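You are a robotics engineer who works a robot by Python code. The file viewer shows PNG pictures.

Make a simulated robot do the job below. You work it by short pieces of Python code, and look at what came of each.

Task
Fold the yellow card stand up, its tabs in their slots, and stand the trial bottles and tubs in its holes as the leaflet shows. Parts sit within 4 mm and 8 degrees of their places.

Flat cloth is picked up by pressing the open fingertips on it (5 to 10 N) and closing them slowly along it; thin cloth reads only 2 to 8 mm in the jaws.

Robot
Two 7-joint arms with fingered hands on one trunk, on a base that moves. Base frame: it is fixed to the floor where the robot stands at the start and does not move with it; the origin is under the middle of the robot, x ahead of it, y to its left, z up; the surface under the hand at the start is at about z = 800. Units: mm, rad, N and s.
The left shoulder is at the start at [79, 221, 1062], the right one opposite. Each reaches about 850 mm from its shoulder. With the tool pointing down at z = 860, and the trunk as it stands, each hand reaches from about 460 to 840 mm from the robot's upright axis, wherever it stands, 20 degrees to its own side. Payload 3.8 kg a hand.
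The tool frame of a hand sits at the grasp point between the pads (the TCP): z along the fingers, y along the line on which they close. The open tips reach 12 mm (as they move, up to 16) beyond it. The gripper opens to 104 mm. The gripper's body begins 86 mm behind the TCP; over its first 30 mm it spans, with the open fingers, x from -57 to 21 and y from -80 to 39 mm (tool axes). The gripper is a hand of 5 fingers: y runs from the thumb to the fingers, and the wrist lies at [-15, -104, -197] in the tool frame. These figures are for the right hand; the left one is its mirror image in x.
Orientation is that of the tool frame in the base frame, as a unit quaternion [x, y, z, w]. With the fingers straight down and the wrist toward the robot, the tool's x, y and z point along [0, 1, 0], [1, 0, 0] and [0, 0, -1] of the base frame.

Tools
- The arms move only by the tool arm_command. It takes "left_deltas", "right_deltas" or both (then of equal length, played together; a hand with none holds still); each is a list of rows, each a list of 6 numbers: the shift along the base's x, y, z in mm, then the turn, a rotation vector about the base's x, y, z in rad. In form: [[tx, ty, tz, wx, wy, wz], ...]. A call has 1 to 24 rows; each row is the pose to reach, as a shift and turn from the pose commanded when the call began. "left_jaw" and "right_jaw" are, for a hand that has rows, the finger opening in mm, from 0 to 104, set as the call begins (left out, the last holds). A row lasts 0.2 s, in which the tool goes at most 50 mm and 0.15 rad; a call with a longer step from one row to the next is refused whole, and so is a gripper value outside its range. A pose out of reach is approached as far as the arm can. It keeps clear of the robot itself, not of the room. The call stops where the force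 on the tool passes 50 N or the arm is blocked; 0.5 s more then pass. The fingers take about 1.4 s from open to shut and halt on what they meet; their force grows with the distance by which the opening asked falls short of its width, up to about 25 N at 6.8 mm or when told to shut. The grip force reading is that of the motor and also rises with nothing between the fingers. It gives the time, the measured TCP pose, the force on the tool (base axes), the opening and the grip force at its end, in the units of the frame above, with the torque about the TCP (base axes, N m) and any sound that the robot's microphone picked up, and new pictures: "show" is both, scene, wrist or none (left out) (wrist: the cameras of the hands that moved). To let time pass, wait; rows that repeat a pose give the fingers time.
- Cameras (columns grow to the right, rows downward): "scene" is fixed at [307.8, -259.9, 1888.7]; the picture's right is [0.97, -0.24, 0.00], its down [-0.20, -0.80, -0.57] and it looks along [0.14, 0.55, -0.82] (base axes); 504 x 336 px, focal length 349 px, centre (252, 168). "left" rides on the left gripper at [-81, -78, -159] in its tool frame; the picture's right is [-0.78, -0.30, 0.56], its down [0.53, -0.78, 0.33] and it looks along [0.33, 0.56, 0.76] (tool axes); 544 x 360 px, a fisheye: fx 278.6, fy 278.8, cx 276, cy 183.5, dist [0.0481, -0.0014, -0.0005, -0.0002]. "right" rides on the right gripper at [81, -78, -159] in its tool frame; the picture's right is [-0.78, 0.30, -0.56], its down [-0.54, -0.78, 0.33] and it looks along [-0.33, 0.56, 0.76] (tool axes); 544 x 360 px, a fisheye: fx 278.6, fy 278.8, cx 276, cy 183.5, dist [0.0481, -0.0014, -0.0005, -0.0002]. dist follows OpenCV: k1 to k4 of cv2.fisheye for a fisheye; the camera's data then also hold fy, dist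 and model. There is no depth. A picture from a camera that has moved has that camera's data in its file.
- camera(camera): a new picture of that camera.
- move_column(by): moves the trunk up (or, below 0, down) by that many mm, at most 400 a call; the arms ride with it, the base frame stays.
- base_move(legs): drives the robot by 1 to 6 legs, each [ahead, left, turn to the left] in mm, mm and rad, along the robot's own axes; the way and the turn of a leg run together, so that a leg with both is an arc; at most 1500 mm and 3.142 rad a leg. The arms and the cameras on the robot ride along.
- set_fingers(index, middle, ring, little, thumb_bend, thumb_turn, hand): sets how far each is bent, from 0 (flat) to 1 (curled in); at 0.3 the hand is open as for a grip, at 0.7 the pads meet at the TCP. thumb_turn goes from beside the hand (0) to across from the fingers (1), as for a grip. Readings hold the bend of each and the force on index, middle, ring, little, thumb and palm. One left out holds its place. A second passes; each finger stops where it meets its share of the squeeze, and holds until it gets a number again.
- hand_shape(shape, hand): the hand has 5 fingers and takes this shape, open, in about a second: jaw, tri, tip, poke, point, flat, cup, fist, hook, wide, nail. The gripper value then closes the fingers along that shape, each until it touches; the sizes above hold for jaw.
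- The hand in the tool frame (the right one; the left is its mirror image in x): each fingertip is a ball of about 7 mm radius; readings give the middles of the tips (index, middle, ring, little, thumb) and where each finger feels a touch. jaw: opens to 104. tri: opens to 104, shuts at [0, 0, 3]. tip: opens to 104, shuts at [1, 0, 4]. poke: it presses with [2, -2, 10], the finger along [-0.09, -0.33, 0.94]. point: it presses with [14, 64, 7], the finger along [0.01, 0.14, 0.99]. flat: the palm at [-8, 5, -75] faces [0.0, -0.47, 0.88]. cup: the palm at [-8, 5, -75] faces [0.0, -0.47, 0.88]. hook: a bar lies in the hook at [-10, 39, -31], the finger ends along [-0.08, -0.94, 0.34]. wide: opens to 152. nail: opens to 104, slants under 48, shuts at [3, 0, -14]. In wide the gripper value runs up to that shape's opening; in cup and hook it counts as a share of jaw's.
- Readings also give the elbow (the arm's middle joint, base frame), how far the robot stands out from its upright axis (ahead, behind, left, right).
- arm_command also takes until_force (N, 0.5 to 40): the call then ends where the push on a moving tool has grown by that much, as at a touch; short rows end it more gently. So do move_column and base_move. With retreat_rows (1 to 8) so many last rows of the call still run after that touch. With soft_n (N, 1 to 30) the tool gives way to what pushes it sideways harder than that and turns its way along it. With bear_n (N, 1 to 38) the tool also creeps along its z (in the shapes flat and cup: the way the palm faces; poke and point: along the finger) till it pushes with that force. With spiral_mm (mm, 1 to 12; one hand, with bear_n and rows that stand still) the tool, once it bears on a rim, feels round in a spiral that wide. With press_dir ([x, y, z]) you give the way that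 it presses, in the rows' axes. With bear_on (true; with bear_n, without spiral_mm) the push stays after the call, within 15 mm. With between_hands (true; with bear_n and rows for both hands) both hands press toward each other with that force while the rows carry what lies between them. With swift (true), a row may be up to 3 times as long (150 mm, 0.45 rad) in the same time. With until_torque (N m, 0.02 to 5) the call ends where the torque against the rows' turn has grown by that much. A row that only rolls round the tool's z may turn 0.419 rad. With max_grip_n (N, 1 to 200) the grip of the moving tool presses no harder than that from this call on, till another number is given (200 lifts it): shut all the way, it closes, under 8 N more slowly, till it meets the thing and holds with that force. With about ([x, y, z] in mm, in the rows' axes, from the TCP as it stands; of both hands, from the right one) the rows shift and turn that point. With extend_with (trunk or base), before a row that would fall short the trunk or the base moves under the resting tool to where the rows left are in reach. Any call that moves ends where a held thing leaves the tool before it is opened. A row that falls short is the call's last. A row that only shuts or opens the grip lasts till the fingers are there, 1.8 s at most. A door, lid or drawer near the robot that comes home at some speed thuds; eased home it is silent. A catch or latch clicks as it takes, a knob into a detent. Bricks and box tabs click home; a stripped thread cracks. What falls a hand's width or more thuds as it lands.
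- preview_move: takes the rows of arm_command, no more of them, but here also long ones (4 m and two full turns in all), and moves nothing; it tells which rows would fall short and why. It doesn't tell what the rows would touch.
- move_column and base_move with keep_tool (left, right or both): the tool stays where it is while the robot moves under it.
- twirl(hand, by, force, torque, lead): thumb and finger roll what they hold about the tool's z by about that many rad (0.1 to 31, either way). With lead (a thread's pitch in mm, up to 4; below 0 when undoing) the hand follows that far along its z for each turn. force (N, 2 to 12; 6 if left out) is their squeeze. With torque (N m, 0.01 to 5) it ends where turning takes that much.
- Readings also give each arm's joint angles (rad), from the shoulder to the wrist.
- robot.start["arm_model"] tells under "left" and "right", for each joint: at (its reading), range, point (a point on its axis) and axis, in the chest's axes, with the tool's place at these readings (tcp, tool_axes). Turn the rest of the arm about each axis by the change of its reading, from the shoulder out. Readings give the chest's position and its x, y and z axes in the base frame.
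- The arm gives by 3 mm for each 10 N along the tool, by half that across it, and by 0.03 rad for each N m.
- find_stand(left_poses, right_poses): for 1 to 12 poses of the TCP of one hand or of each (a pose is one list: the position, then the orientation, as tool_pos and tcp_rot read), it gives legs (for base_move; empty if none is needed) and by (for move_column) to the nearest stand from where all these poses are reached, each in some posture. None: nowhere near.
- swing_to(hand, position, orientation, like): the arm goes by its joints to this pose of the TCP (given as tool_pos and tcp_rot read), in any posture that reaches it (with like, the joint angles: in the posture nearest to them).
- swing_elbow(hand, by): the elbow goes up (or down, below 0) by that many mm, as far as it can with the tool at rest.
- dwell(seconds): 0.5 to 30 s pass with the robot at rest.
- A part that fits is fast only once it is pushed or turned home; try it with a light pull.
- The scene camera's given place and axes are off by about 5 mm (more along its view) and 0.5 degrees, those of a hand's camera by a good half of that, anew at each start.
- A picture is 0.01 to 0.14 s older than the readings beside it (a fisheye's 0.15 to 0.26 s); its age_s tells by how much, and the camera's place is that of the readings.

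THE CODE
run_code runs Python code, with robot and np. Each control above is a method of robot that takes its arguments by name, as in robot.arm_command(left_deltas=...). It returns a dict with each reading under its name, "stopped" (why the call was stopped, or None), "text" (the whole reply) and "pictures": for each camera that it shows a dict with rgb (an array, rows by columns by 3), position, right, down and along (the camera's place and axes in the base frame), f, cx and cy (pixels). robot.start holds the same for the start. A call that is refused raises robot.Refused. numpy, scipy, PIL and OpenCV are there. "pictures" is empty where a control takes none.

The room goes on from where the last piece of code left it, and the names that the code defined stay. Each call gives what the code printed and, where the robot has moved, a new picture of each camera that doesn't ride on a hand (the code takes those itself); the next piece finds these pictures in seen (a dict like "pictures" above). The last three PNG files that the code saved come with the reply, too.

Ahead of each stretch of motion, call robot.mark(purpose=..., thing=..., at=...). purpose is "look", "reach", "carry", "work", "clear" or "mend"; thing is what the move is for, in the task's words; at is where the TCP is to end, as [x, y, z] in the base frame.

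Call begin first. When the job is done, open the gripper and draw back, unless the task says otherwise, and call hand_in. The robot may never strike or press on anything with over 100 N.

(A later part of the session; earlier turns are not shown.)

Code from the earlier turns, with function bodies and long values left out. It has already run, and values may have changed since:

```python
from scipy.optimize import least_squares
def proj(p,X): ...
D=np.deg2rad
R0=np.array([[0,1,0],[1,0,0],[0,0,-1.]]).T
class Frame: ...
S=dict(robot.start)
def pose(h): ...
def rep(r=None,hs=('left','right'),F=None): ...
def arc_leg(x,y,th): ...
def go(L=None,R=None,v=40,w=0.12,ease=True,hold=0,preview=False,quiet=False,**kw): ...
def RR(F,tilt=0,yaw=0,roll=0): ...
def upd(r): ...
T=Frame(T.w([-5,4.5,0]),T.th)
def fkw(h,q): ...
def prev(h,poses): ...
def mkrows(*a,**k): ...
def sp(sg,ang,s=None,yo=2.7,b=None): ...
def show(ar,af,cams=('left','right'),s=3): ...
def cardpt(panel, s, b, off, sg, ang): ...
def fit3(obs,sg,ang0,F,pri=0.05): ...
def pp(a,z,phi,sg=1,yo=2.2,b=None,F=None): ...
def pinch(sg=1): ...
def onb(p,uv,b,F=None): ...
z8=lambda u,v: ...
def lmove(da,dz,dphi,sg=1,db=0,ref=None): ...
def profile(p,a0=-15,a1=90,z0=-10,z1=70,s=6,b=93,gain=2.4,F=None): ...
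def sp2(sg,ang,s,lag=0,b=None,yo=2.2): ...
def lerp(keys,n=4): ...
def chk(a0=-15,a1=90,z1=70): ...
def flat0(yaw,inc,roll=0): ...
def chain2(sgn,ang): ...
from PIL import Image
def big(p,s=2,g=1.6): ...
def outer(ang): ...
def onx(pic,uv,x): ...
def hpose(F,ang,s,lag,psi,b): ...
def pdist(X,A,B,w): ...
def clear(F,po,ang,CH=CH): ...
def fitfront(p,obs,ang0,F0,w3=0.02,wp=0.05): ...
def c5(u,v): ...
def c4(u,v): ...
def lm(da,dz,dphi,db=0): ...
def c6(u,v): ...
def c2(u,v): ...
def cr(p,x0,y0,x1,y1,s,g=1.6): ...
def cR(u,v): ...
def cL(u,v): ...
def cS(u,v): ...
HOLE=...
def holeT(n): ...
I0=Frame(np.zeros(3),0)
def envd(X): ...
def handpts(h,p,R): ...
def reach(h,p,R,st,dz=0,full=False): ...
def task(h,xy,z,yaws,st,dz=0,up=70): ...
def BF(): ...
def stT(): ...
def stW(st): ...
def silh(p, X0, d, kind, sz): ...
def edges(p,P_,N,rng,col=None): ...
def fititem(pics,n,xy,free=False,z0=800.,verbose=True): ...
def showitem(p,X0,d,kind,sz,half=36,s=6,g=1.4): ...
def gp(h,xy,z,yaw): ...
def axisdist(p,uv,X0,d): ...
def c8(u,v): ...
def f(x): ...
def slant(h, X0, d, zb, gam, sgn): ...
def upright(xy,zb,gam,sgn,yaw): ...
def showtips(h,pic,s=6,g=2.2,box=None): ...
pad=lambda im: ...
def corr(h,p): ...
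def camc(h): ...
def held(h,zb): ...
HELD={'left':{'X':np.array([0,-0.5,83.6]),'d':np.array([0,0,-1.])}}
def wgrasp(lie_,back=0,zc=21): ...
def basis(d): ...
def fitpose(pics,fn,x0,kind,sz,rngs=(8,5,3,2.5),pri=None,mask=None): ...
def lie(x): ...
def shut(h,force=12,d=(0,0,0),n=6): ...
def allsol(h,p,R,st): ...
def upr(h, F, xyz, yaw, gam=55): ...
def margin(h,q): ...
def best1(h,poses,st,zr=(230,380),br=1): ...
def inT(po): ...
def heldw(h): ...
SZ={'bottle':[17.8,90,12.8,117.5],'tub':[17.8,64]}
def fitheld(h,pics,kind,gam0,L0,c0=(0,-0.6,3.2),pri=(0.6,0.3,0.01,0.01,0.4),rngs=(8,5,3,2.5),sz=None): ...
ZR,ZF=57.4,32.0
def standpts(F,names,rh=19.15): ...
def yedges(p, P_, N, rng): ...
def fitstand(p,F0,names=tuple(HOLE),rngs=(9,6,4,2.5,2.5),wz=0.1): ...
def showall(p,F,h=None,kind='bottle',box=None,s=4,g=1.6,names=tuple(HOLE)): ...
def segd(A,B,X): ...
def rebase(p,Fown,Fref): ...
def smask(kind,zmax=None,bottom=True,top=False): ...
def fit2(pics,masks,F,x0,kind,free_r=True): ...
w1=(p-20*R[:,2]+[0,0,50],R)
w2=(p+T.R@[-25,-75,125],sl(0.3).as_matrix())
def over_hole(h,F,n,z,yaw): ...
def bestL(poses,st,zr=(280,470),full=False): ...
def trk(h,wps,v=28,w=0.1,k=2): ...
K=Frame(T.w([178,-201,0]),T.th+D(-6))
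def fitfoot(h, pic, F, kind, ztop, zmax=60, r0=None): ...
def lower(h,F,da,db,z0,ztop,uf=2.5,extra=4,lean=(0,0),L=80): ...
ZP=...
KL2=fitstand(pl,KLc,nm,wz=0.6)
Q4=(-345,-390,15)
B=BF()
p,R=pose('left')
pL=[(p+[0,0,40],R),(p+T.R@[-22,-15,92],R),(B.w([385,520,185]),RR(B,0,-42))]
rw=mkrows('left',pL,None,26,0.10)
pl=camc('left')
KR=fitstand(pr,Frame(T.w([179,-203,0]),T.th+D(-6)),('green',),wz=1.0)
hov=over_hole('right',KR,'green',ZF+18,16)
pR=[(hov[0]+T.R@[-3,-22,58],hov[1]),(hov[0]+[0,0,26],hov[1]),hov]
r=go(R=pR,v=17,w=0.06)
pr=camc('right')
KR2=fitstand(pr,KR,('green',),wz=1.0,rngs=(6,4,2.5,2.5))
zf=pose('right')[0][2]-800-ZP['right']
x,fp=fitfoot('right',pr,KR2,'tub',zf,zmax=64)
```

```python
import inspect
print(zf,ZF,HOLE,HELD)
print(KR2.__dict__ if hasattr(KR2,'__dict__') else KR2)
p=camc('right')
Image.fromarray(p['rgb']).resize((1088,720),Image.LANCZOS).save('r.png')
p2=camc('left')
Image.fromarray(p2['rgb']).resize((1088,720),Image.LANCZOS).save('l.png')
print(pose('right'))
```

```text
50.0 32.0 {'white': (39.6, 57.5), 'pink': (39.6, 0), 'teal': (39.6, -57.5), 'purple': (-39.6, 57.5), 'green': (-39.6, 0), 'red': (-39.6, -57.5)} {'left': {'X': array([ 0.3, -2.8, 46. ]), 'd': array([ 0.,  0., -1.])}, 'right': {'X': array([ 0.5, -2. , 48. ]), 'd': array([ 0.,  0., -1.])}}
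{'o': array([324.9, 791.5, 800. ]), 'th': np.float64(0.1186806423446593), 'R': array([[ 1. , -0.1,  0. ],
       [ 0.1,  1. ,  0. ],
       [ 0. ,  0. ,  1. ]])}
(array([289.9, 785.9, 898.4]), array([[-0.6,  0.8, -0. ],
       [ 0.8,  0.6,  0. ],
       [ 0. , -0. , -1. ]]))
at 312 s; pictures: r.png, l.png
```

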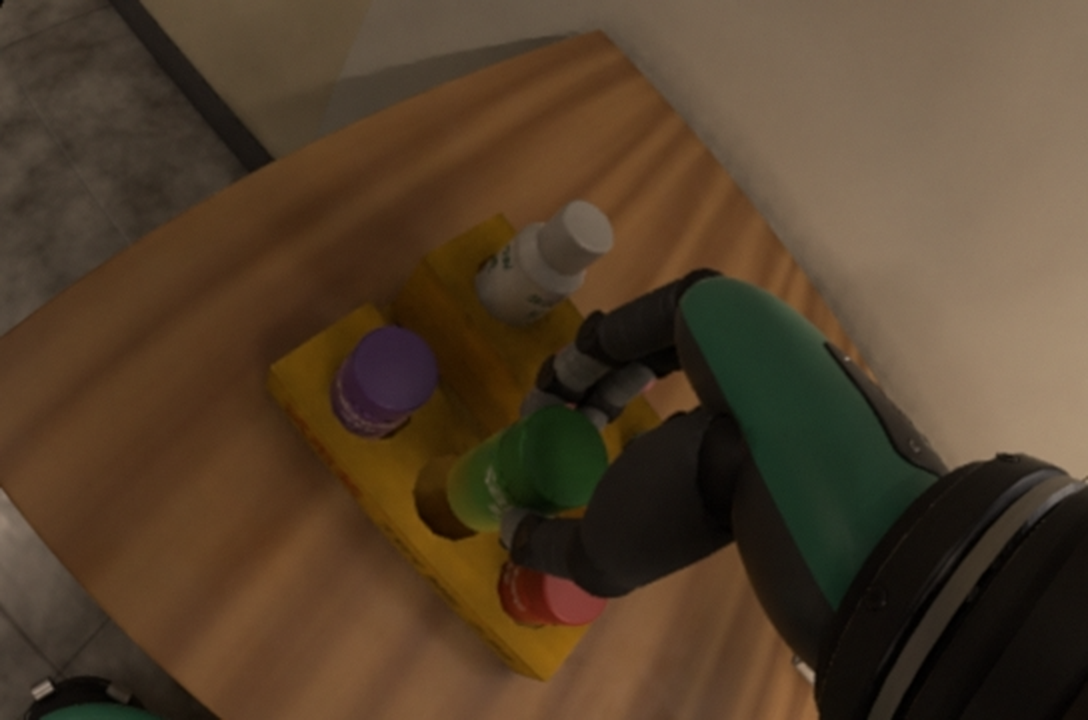

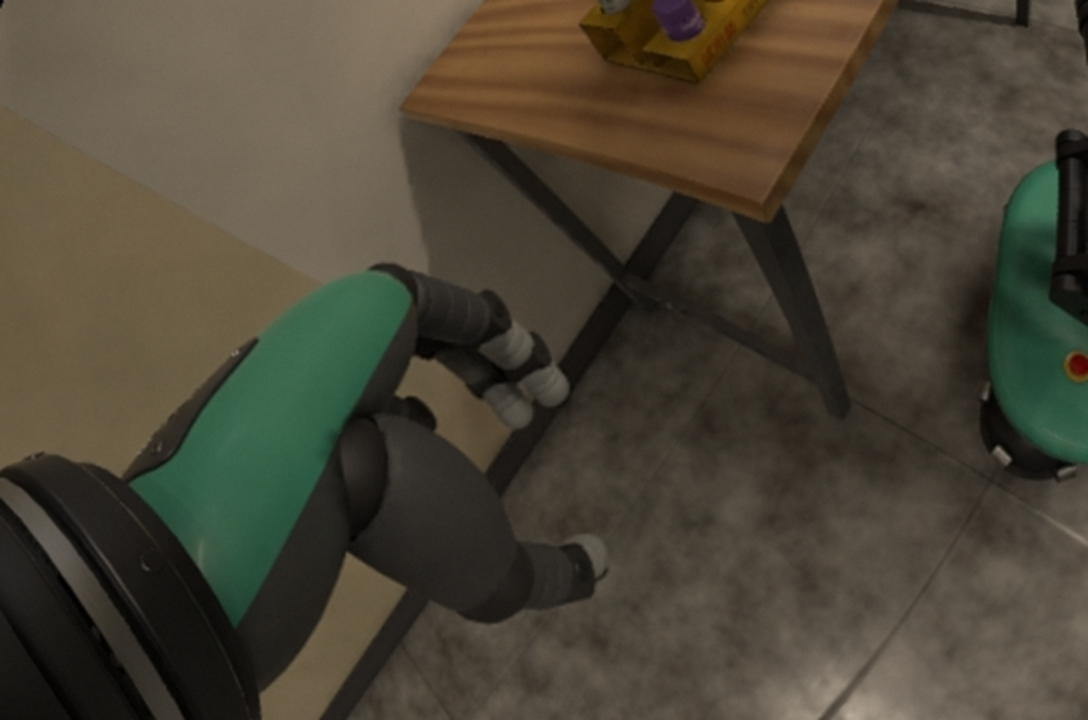

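```python
p0,_=pose('right')
robot.mark(purpose='carry',thing='green tub',at=(p0+KR2.R@np.array([-4.5,2.4,-48])).tolist())
r=lower('right',KR2,-4.5,3.0,zf,ZF,lean=(0,0.7),L=46)
p=camc('right')
Image.fromarray(p['rgb']).resize((1088,720),Image.LANCZOS).save('r.png')
```

```text
t 314.9 stopped: stopped in row 12 (right hand): the force on the tool changed by as much as was asked; the commanded pose now lies on the row's line, as far along as the tool got | ["right joints allow a turn about the tool's z of: [2.094, -1.047]", "stopped in row 12 (right hand): the force on the tool changed by as much as was asked; the commanded pose now lies on the row's line, as far along as the tool got"]
right pos [ 142.3 -197.4   51.9] y [0.96, 0.28, 0.01] z [0.0, 0.01, -1.0] F [-0.1 -0.6  0.5] w 25.4 ff [8.0, 3.3, 0.0, 0.0, 11.3, 0.0] q [1.86, 0.31, -1.69, 1.82, -2.2, 1.42, -1.57]
moved [ -2.7   3.3 -46.5] foot z 3.5 rows 12
at 315 s; pictures: scene, r.png
```

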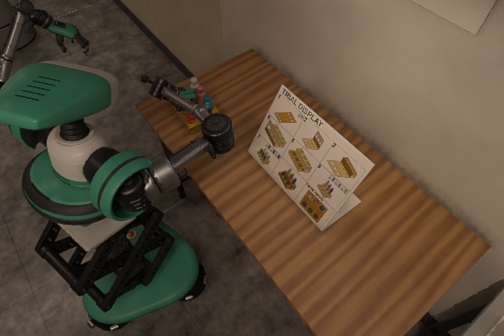

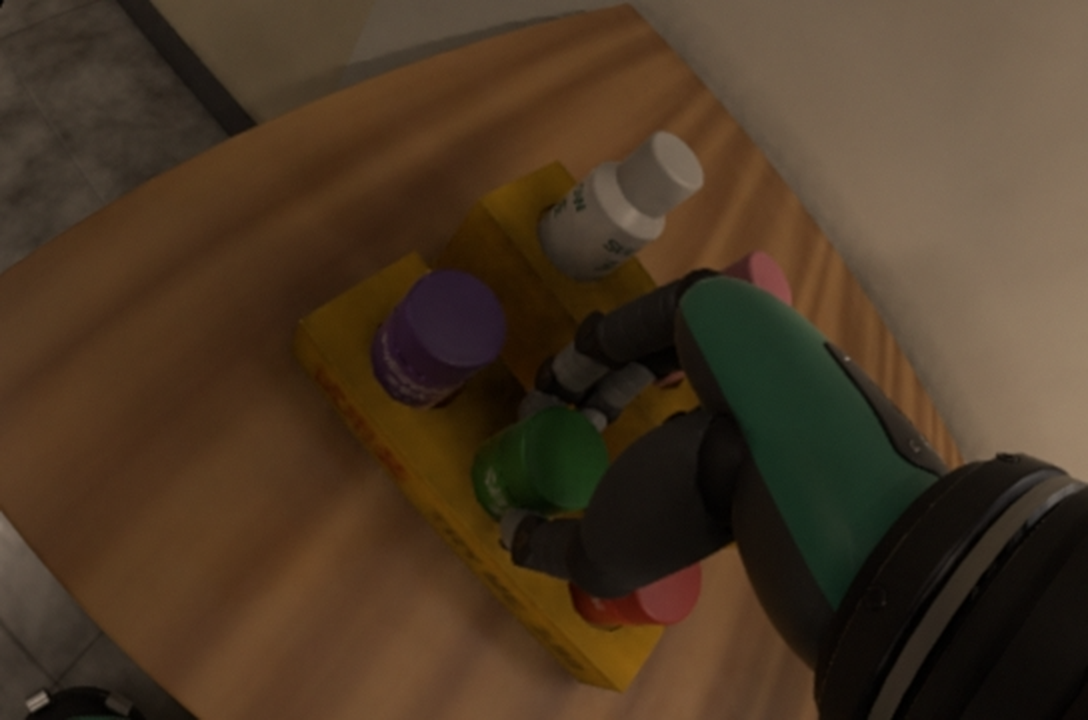

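```python
p0,_=pose('right')
robot.mark(purpose='clear',thing='green tub',at=(p0+np.array([0,0,42])).tolist())
rows=[[0]*6,[0]*6,[0,0,5,0,0,0],[0,0,14,0,0,0],[0,0,27,0,0,0],[0,0,42,0,0,0]]
r=upd(robot.arm_command(right_deltas=rows,right_jaw=49)); rep(r,hs=('right',))
p=camc('right')
Image.fromarray(p['rgb']).resize((1088,720),Image.LANCZOS).save('r.png')
```

```text
t 317.5 stopped: None | ["right joints allow a turn about the tool's z of: [1.92, -1.047]"]
right pos [ 139.4 -197.9   92.6] y [0.96, 0.28, 0.01] z [0.0, 0.01, -1.0] F [0.2 0.1 0.6] w 49.5 ff [0.1, 0.1, 0.0, 0.1, 0.0, 0.0] q [1.92, 0.31, -1.63, 1.83, -2.12, 1.47, -1.61]
at 318 s; pictures: scene, r.png
```

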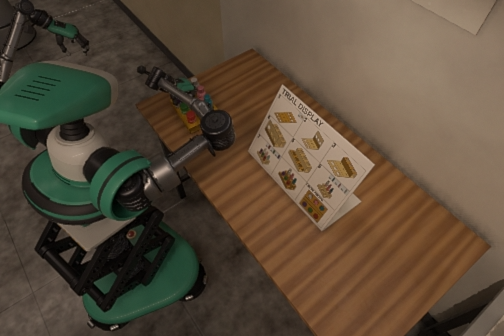

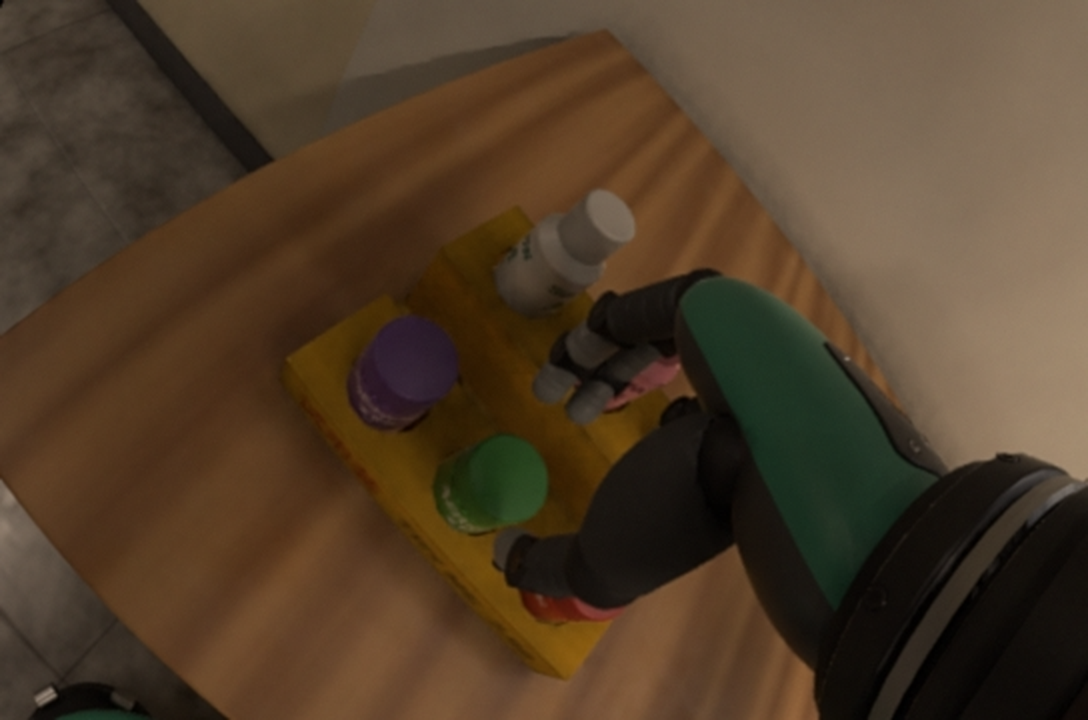

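```python
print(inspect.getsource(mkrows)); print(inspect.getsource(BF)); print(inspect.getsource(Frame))
p0,R0=pose('right')
B=BF()
print(B.l(p0) if hasattr(B,'l') else dir(B))
w1=p0+T.R@np.array([-22,-15,50.])
w2=T.w([60,-290,200])
print(B.l(w2) if hasattr(B,'l') else '')
go(R=[(w1,R0),(w2,R0)],preview=True)
```

```text
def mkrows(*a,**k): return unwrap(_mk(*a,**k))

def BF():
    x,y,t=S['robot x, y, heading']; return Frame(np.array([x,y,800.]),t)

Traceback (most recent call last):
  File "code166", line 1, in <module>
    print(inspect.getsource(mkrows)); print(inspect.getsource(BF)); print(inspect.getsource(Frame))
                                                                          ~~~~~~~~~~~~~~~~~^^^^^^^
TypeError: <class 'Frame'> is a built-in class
at 318 s; pictures: none, as the robot has not moved
```

```python
print([a for a in dir(T) if not a.startswith('_')])
p0,R0=pose('right')
B=BF()
loc=lambda F,p:(F.R.T@(p-F.o)).round(1)
print(loc(B,p0),loc(T,p0))
w1=p0+T.R@np.array([-22,-15,50.])
w2=T.w([75,-300,200])
print(loc(B,w2))
go(R=[(w1,R0),(w2,R0)],preview=True)
```

```text
['R', 'l', 'o', 'th', 'w']
[517.4  62.5  92.6] [ 139.4 -197.9   92.6]
[429.2 -20.  200. ]
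6 every row is in reach
right fingertips at the last pose, as now bent (base frame): [[285.0, 695.0, 997.0], [295.0, 682.0, 997.0], [276.0, 644.0, 1056.0], [282.0, 635.0, 1063.0], [240.0, 647.0, 998.0]]
at 318 s; pictures: scene
```

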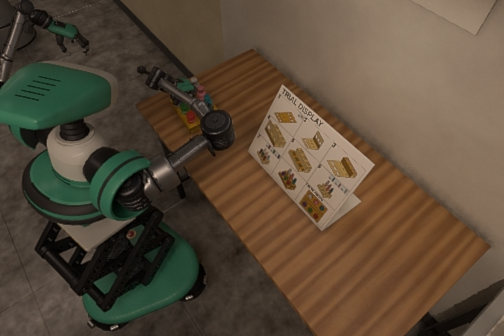

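```python
w2=T.w([85,-330,205])
robot.mark(purpose='clear',thing='green tub',at=w2.tolist())
r=go(R=[(w1,R0),(w2,R0)],v=36)
print(r.get('right_elbow'), [l for l in r['text'].split('\n') if 'elbow' in l or 'sound' in l or 'heard' in l])
p=camc('right')
Image.fromarray(p['rgb']).resize((1088,720),Image.LANCZOS).save('r.png')
p2=camc('left')
Image.fromarray(p2['rgb'][0:110,220:440]).resize((1100,550),Image.LANCZOS).save('l.png')
```

```text
t 319.4 stopped: None | ["right joints allow a turn about the tool's z of: [4.712, -1.047]"]
right pos [  84.  -329.7  205. ] y [0.96, 0.28, 0.01] z [0.01, 0.01, -1.0] F [-0.3 -0.2  0.4] w 49.5 ff [0.1, 0.0, 0.1, 0.0, 0.0, 0.0] q [2.08, 0.73, -1.38, 2.26, -1.83, 1.68, -1.67]
[394.4, 294.2, 1140.1] ['left_elbow: [-351.6, 860.6, 1005.7]', 'right_elbow: [394.4, 294.2, 1140.1]']
at 319 s; pictures: scene, r.png, l.png
```

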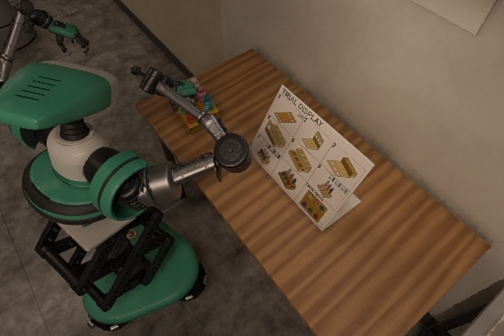

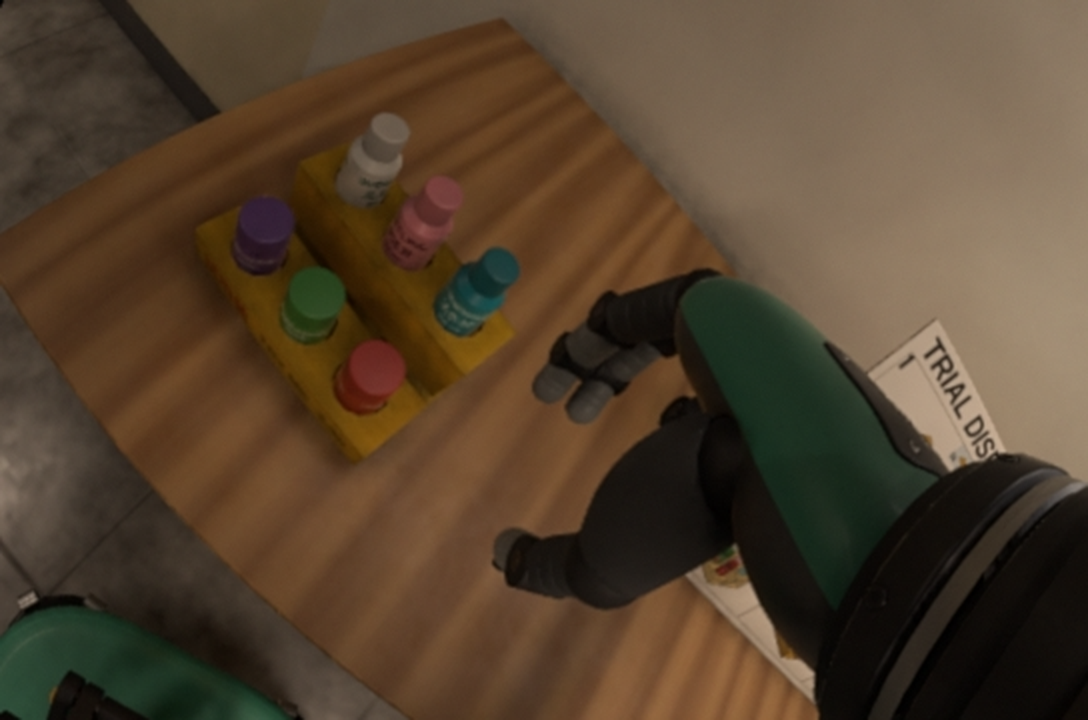

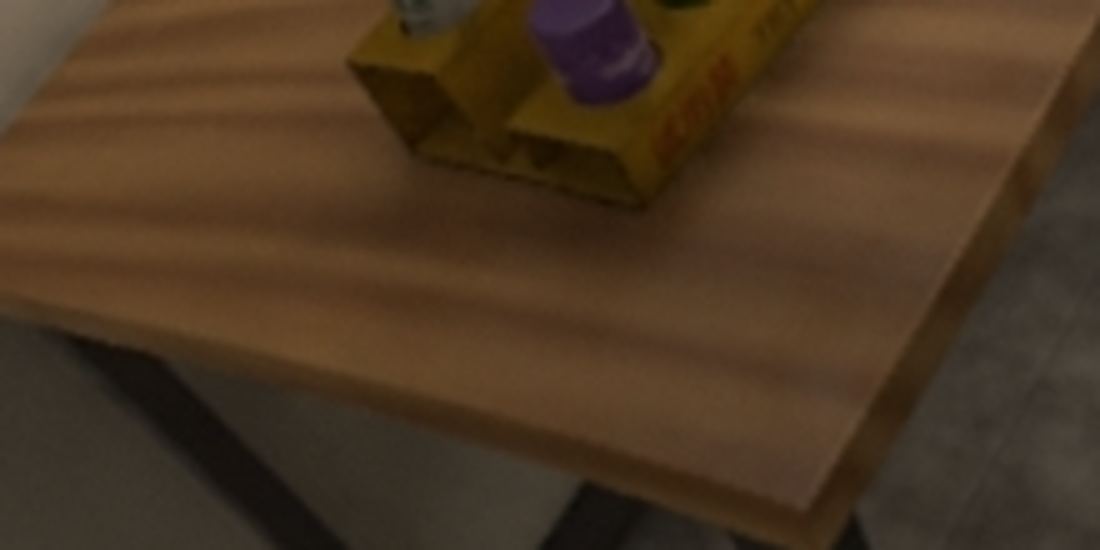

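```python
print(SZ,ZP,ZR,ZF)
ims=[camc('right') for i in range(5)]
avg=np.mean([q['rgb'].astype(float) for q in ims],0)
pa=dict(ims[0]); pa['rgb']=avg.astype(np.uint8)
g=(255*(avg/255)**0.7).clip(0,255).astype(np.uint8)
Image.fromarray(g[45:245,85:275]).resize((1140,1200),Image.LANCZOS).save('r.png')
ss=[robot.camera(camera='scene')['pictures']['scene'] for i in range(5)]
sa=np.mean([q['rgb'].astype(float) for q in ss],0)
Image.fromarray((255*(sa/255)**0.8).astype(np.uint8)[70:240,160:390]).resize((1380,1020),Image.LANCZOS).save('s.png')
import os; print(sorted(os.listdir('.')))
```

```text
{'bottle': [17.8, 90, 12.8, 117.5], 'tub': [17.8, 64]} {'left': np.float64(48.60000000000002), 'right': np.float64(48.39999999999998)} 57.4 32.0
['.link', '.mark', '.new', '.shown', 'c.png', 'c1.png', 'c2.png', 'f.png', 'l.png', 'left.png', 'lf_left.png', 'lf_right.png', 'lf_scene.png', 'now.json', 'o1.png', 'o2.png', 'o3.png', 'pics', 'printed.txt', 'prof.png', 'r.png', 'r0.png', 'right.png', 's.png', 'scene.png']
at 319 s; pictures: r.png, s.png
```

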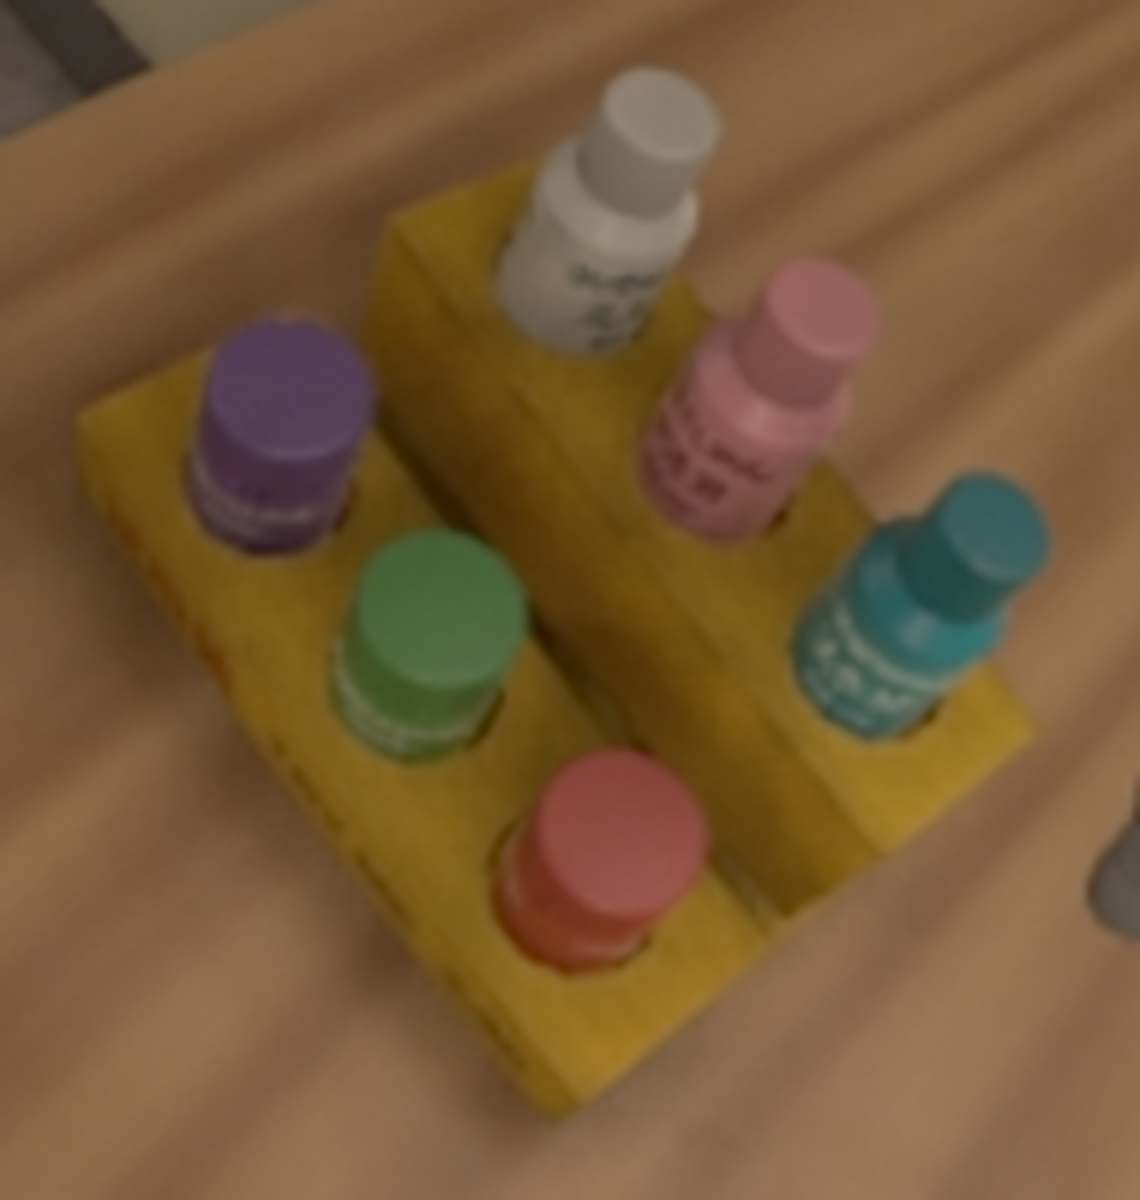

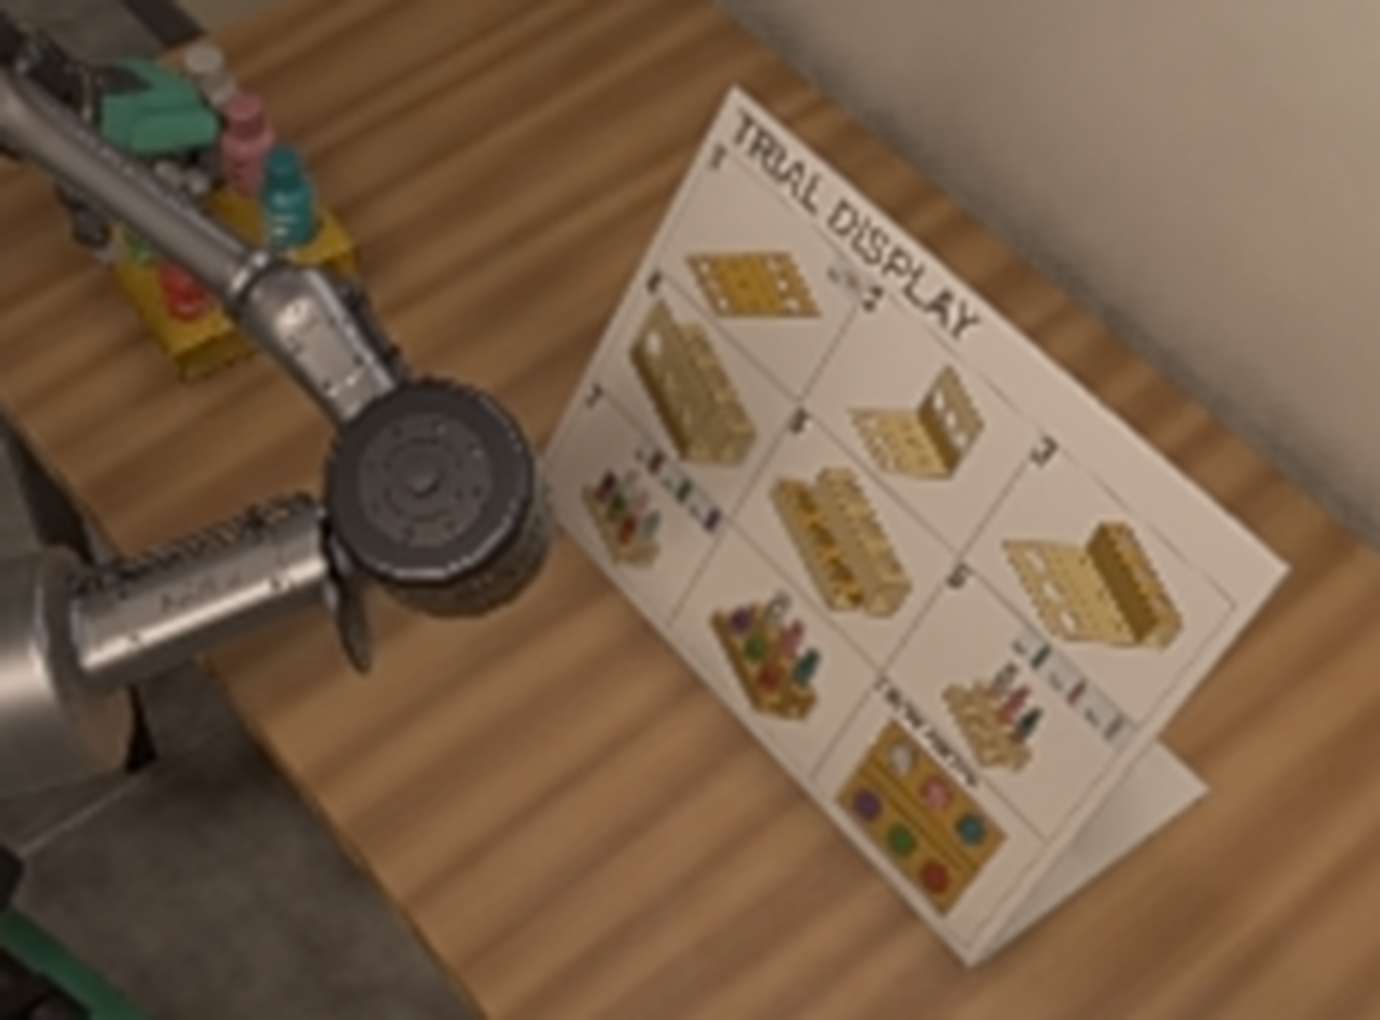

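```python
def px(u,v): return np.array([85+(u+.5)/6-.5,45+(v+.5)/6-.5])
def unp(p,uv,z):
    so=least_squares(lambda xy:proj(p,np.array([[xy[0],xy[1],z]]))[0]-uv,K.o[:2]); return np.r_[so.x,z]
Kf=fitstand(pa,K)
caps={'white':(660,115),'pink':(822,310),'teal':(992,525),'purple':(290,388),'green':(443,608),'red':(622,832)}
for n,c in caps.items():
    h=(117.5 if n in('white','pink','teal') else 64)+1.5
    X=Kf.l(unp(pa,px(*c),Kf.o[2]+h)); print(n,X[:2].round(1),'off',(X[:2]-HOLE[n]).round(1))
for n,c,z in [('front top FL',(80,418),32),('front top FR',(578,1103),32),('front top BR',(778,928),32),('rear top FL',(392,215),57.4),('rear top FR',(885,850),57.4),('rear top BR',(1035,735),57.4),('floor FR',(557,1122),1)]:
    print(n,Kf.l(unp(pa,px(*c),Kf.o[2]+z)).round(1))
im=showall(pa,Kf,s=6); Image.fromarray(im).save('r.png')
s0=robot.start['pictures']['scene']['rgb'].astype(float)
Image.fromarray(np.hstack([s0,sa]).astype(np.uint8)).resize((2016,672),Image.LANCZOS).save('s.png')
```

```text
stand off [1.97, -4.45, 0.02, 0.09, 0.99] n 25 med 0.18 T [ 179.5 -205.6    0. ] -5.9 deg
white [37.3 56.8] off [-2.3 -0.7]
pink [38.9  1.8] off [-0.7  1.8]
teal [ 38.9 -54.2] off [-0.7  3.3]
purple [-39.9  59. ] off [-0.3  1.5]
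green [-41.    0.9] off [-1.4  0.9]
red [-39.4 -56.6] off [0.2 0.9]
front top FL [-69.5  91.7  32. ]
front top FR [-69.6 -92.6  32. ]
front top BR [ -7.2 -90.6  32. ]
rear top FL [10.1 93.  57.4]
rear top FR [ 11.7 -91.9  57.4]
rear top BR [ 64.7 -92.8  57.4]
floor FR [-65.5 -93.1   1. ]
at 319 s; pictures: r.png
```

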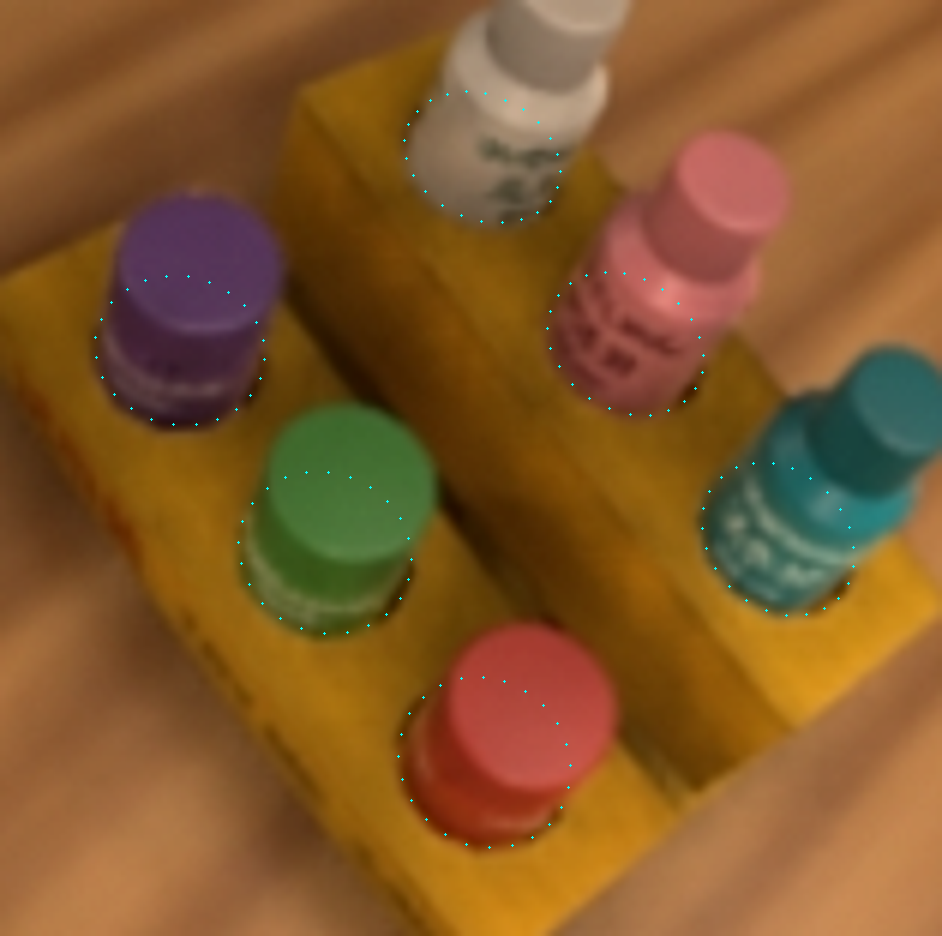

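View s.png

```text
The path s.png is not an absolute path, it should start with `/`. Maybe you meant /s.png?
```

```python
s0=robot.start['pictures']['scene']['rgb'].astype(float)
Image.fromarray(np.hstack([s0,sa]).astype(np.uint8)).resize((1512,504),Image.LANCZOS).save('cmp.png')
print(S['text'][:1500] if 'text' in S else S.keys())
```

```text
taken
at 319 s; pictures: cmp.png
```

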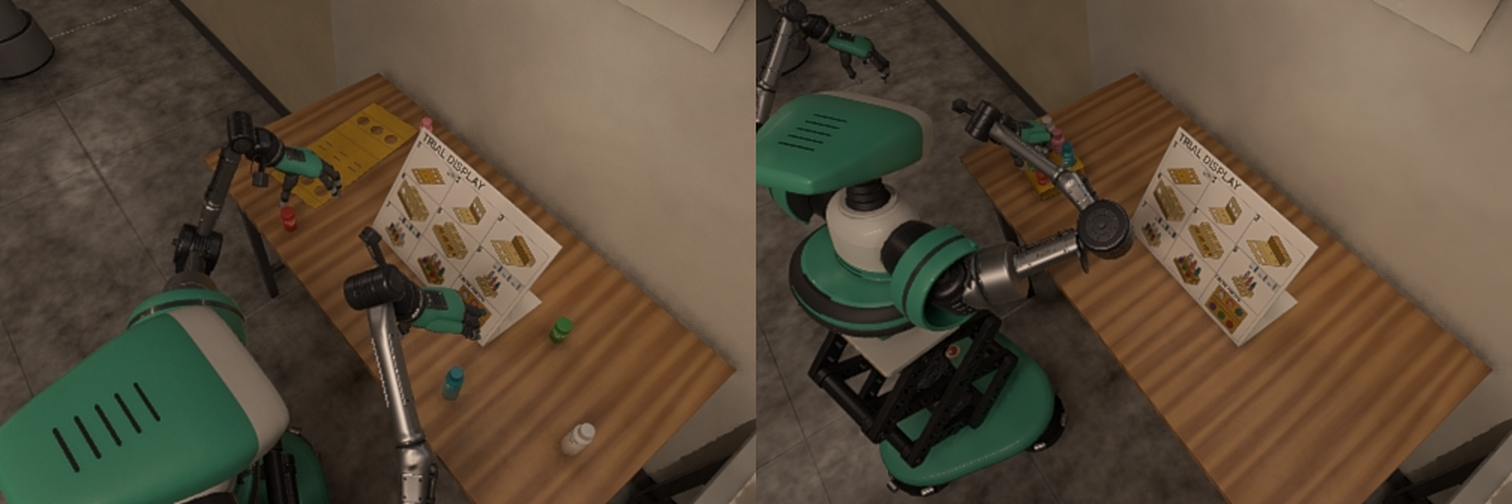

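Request:
hand_in()

```text
Handed in.
```

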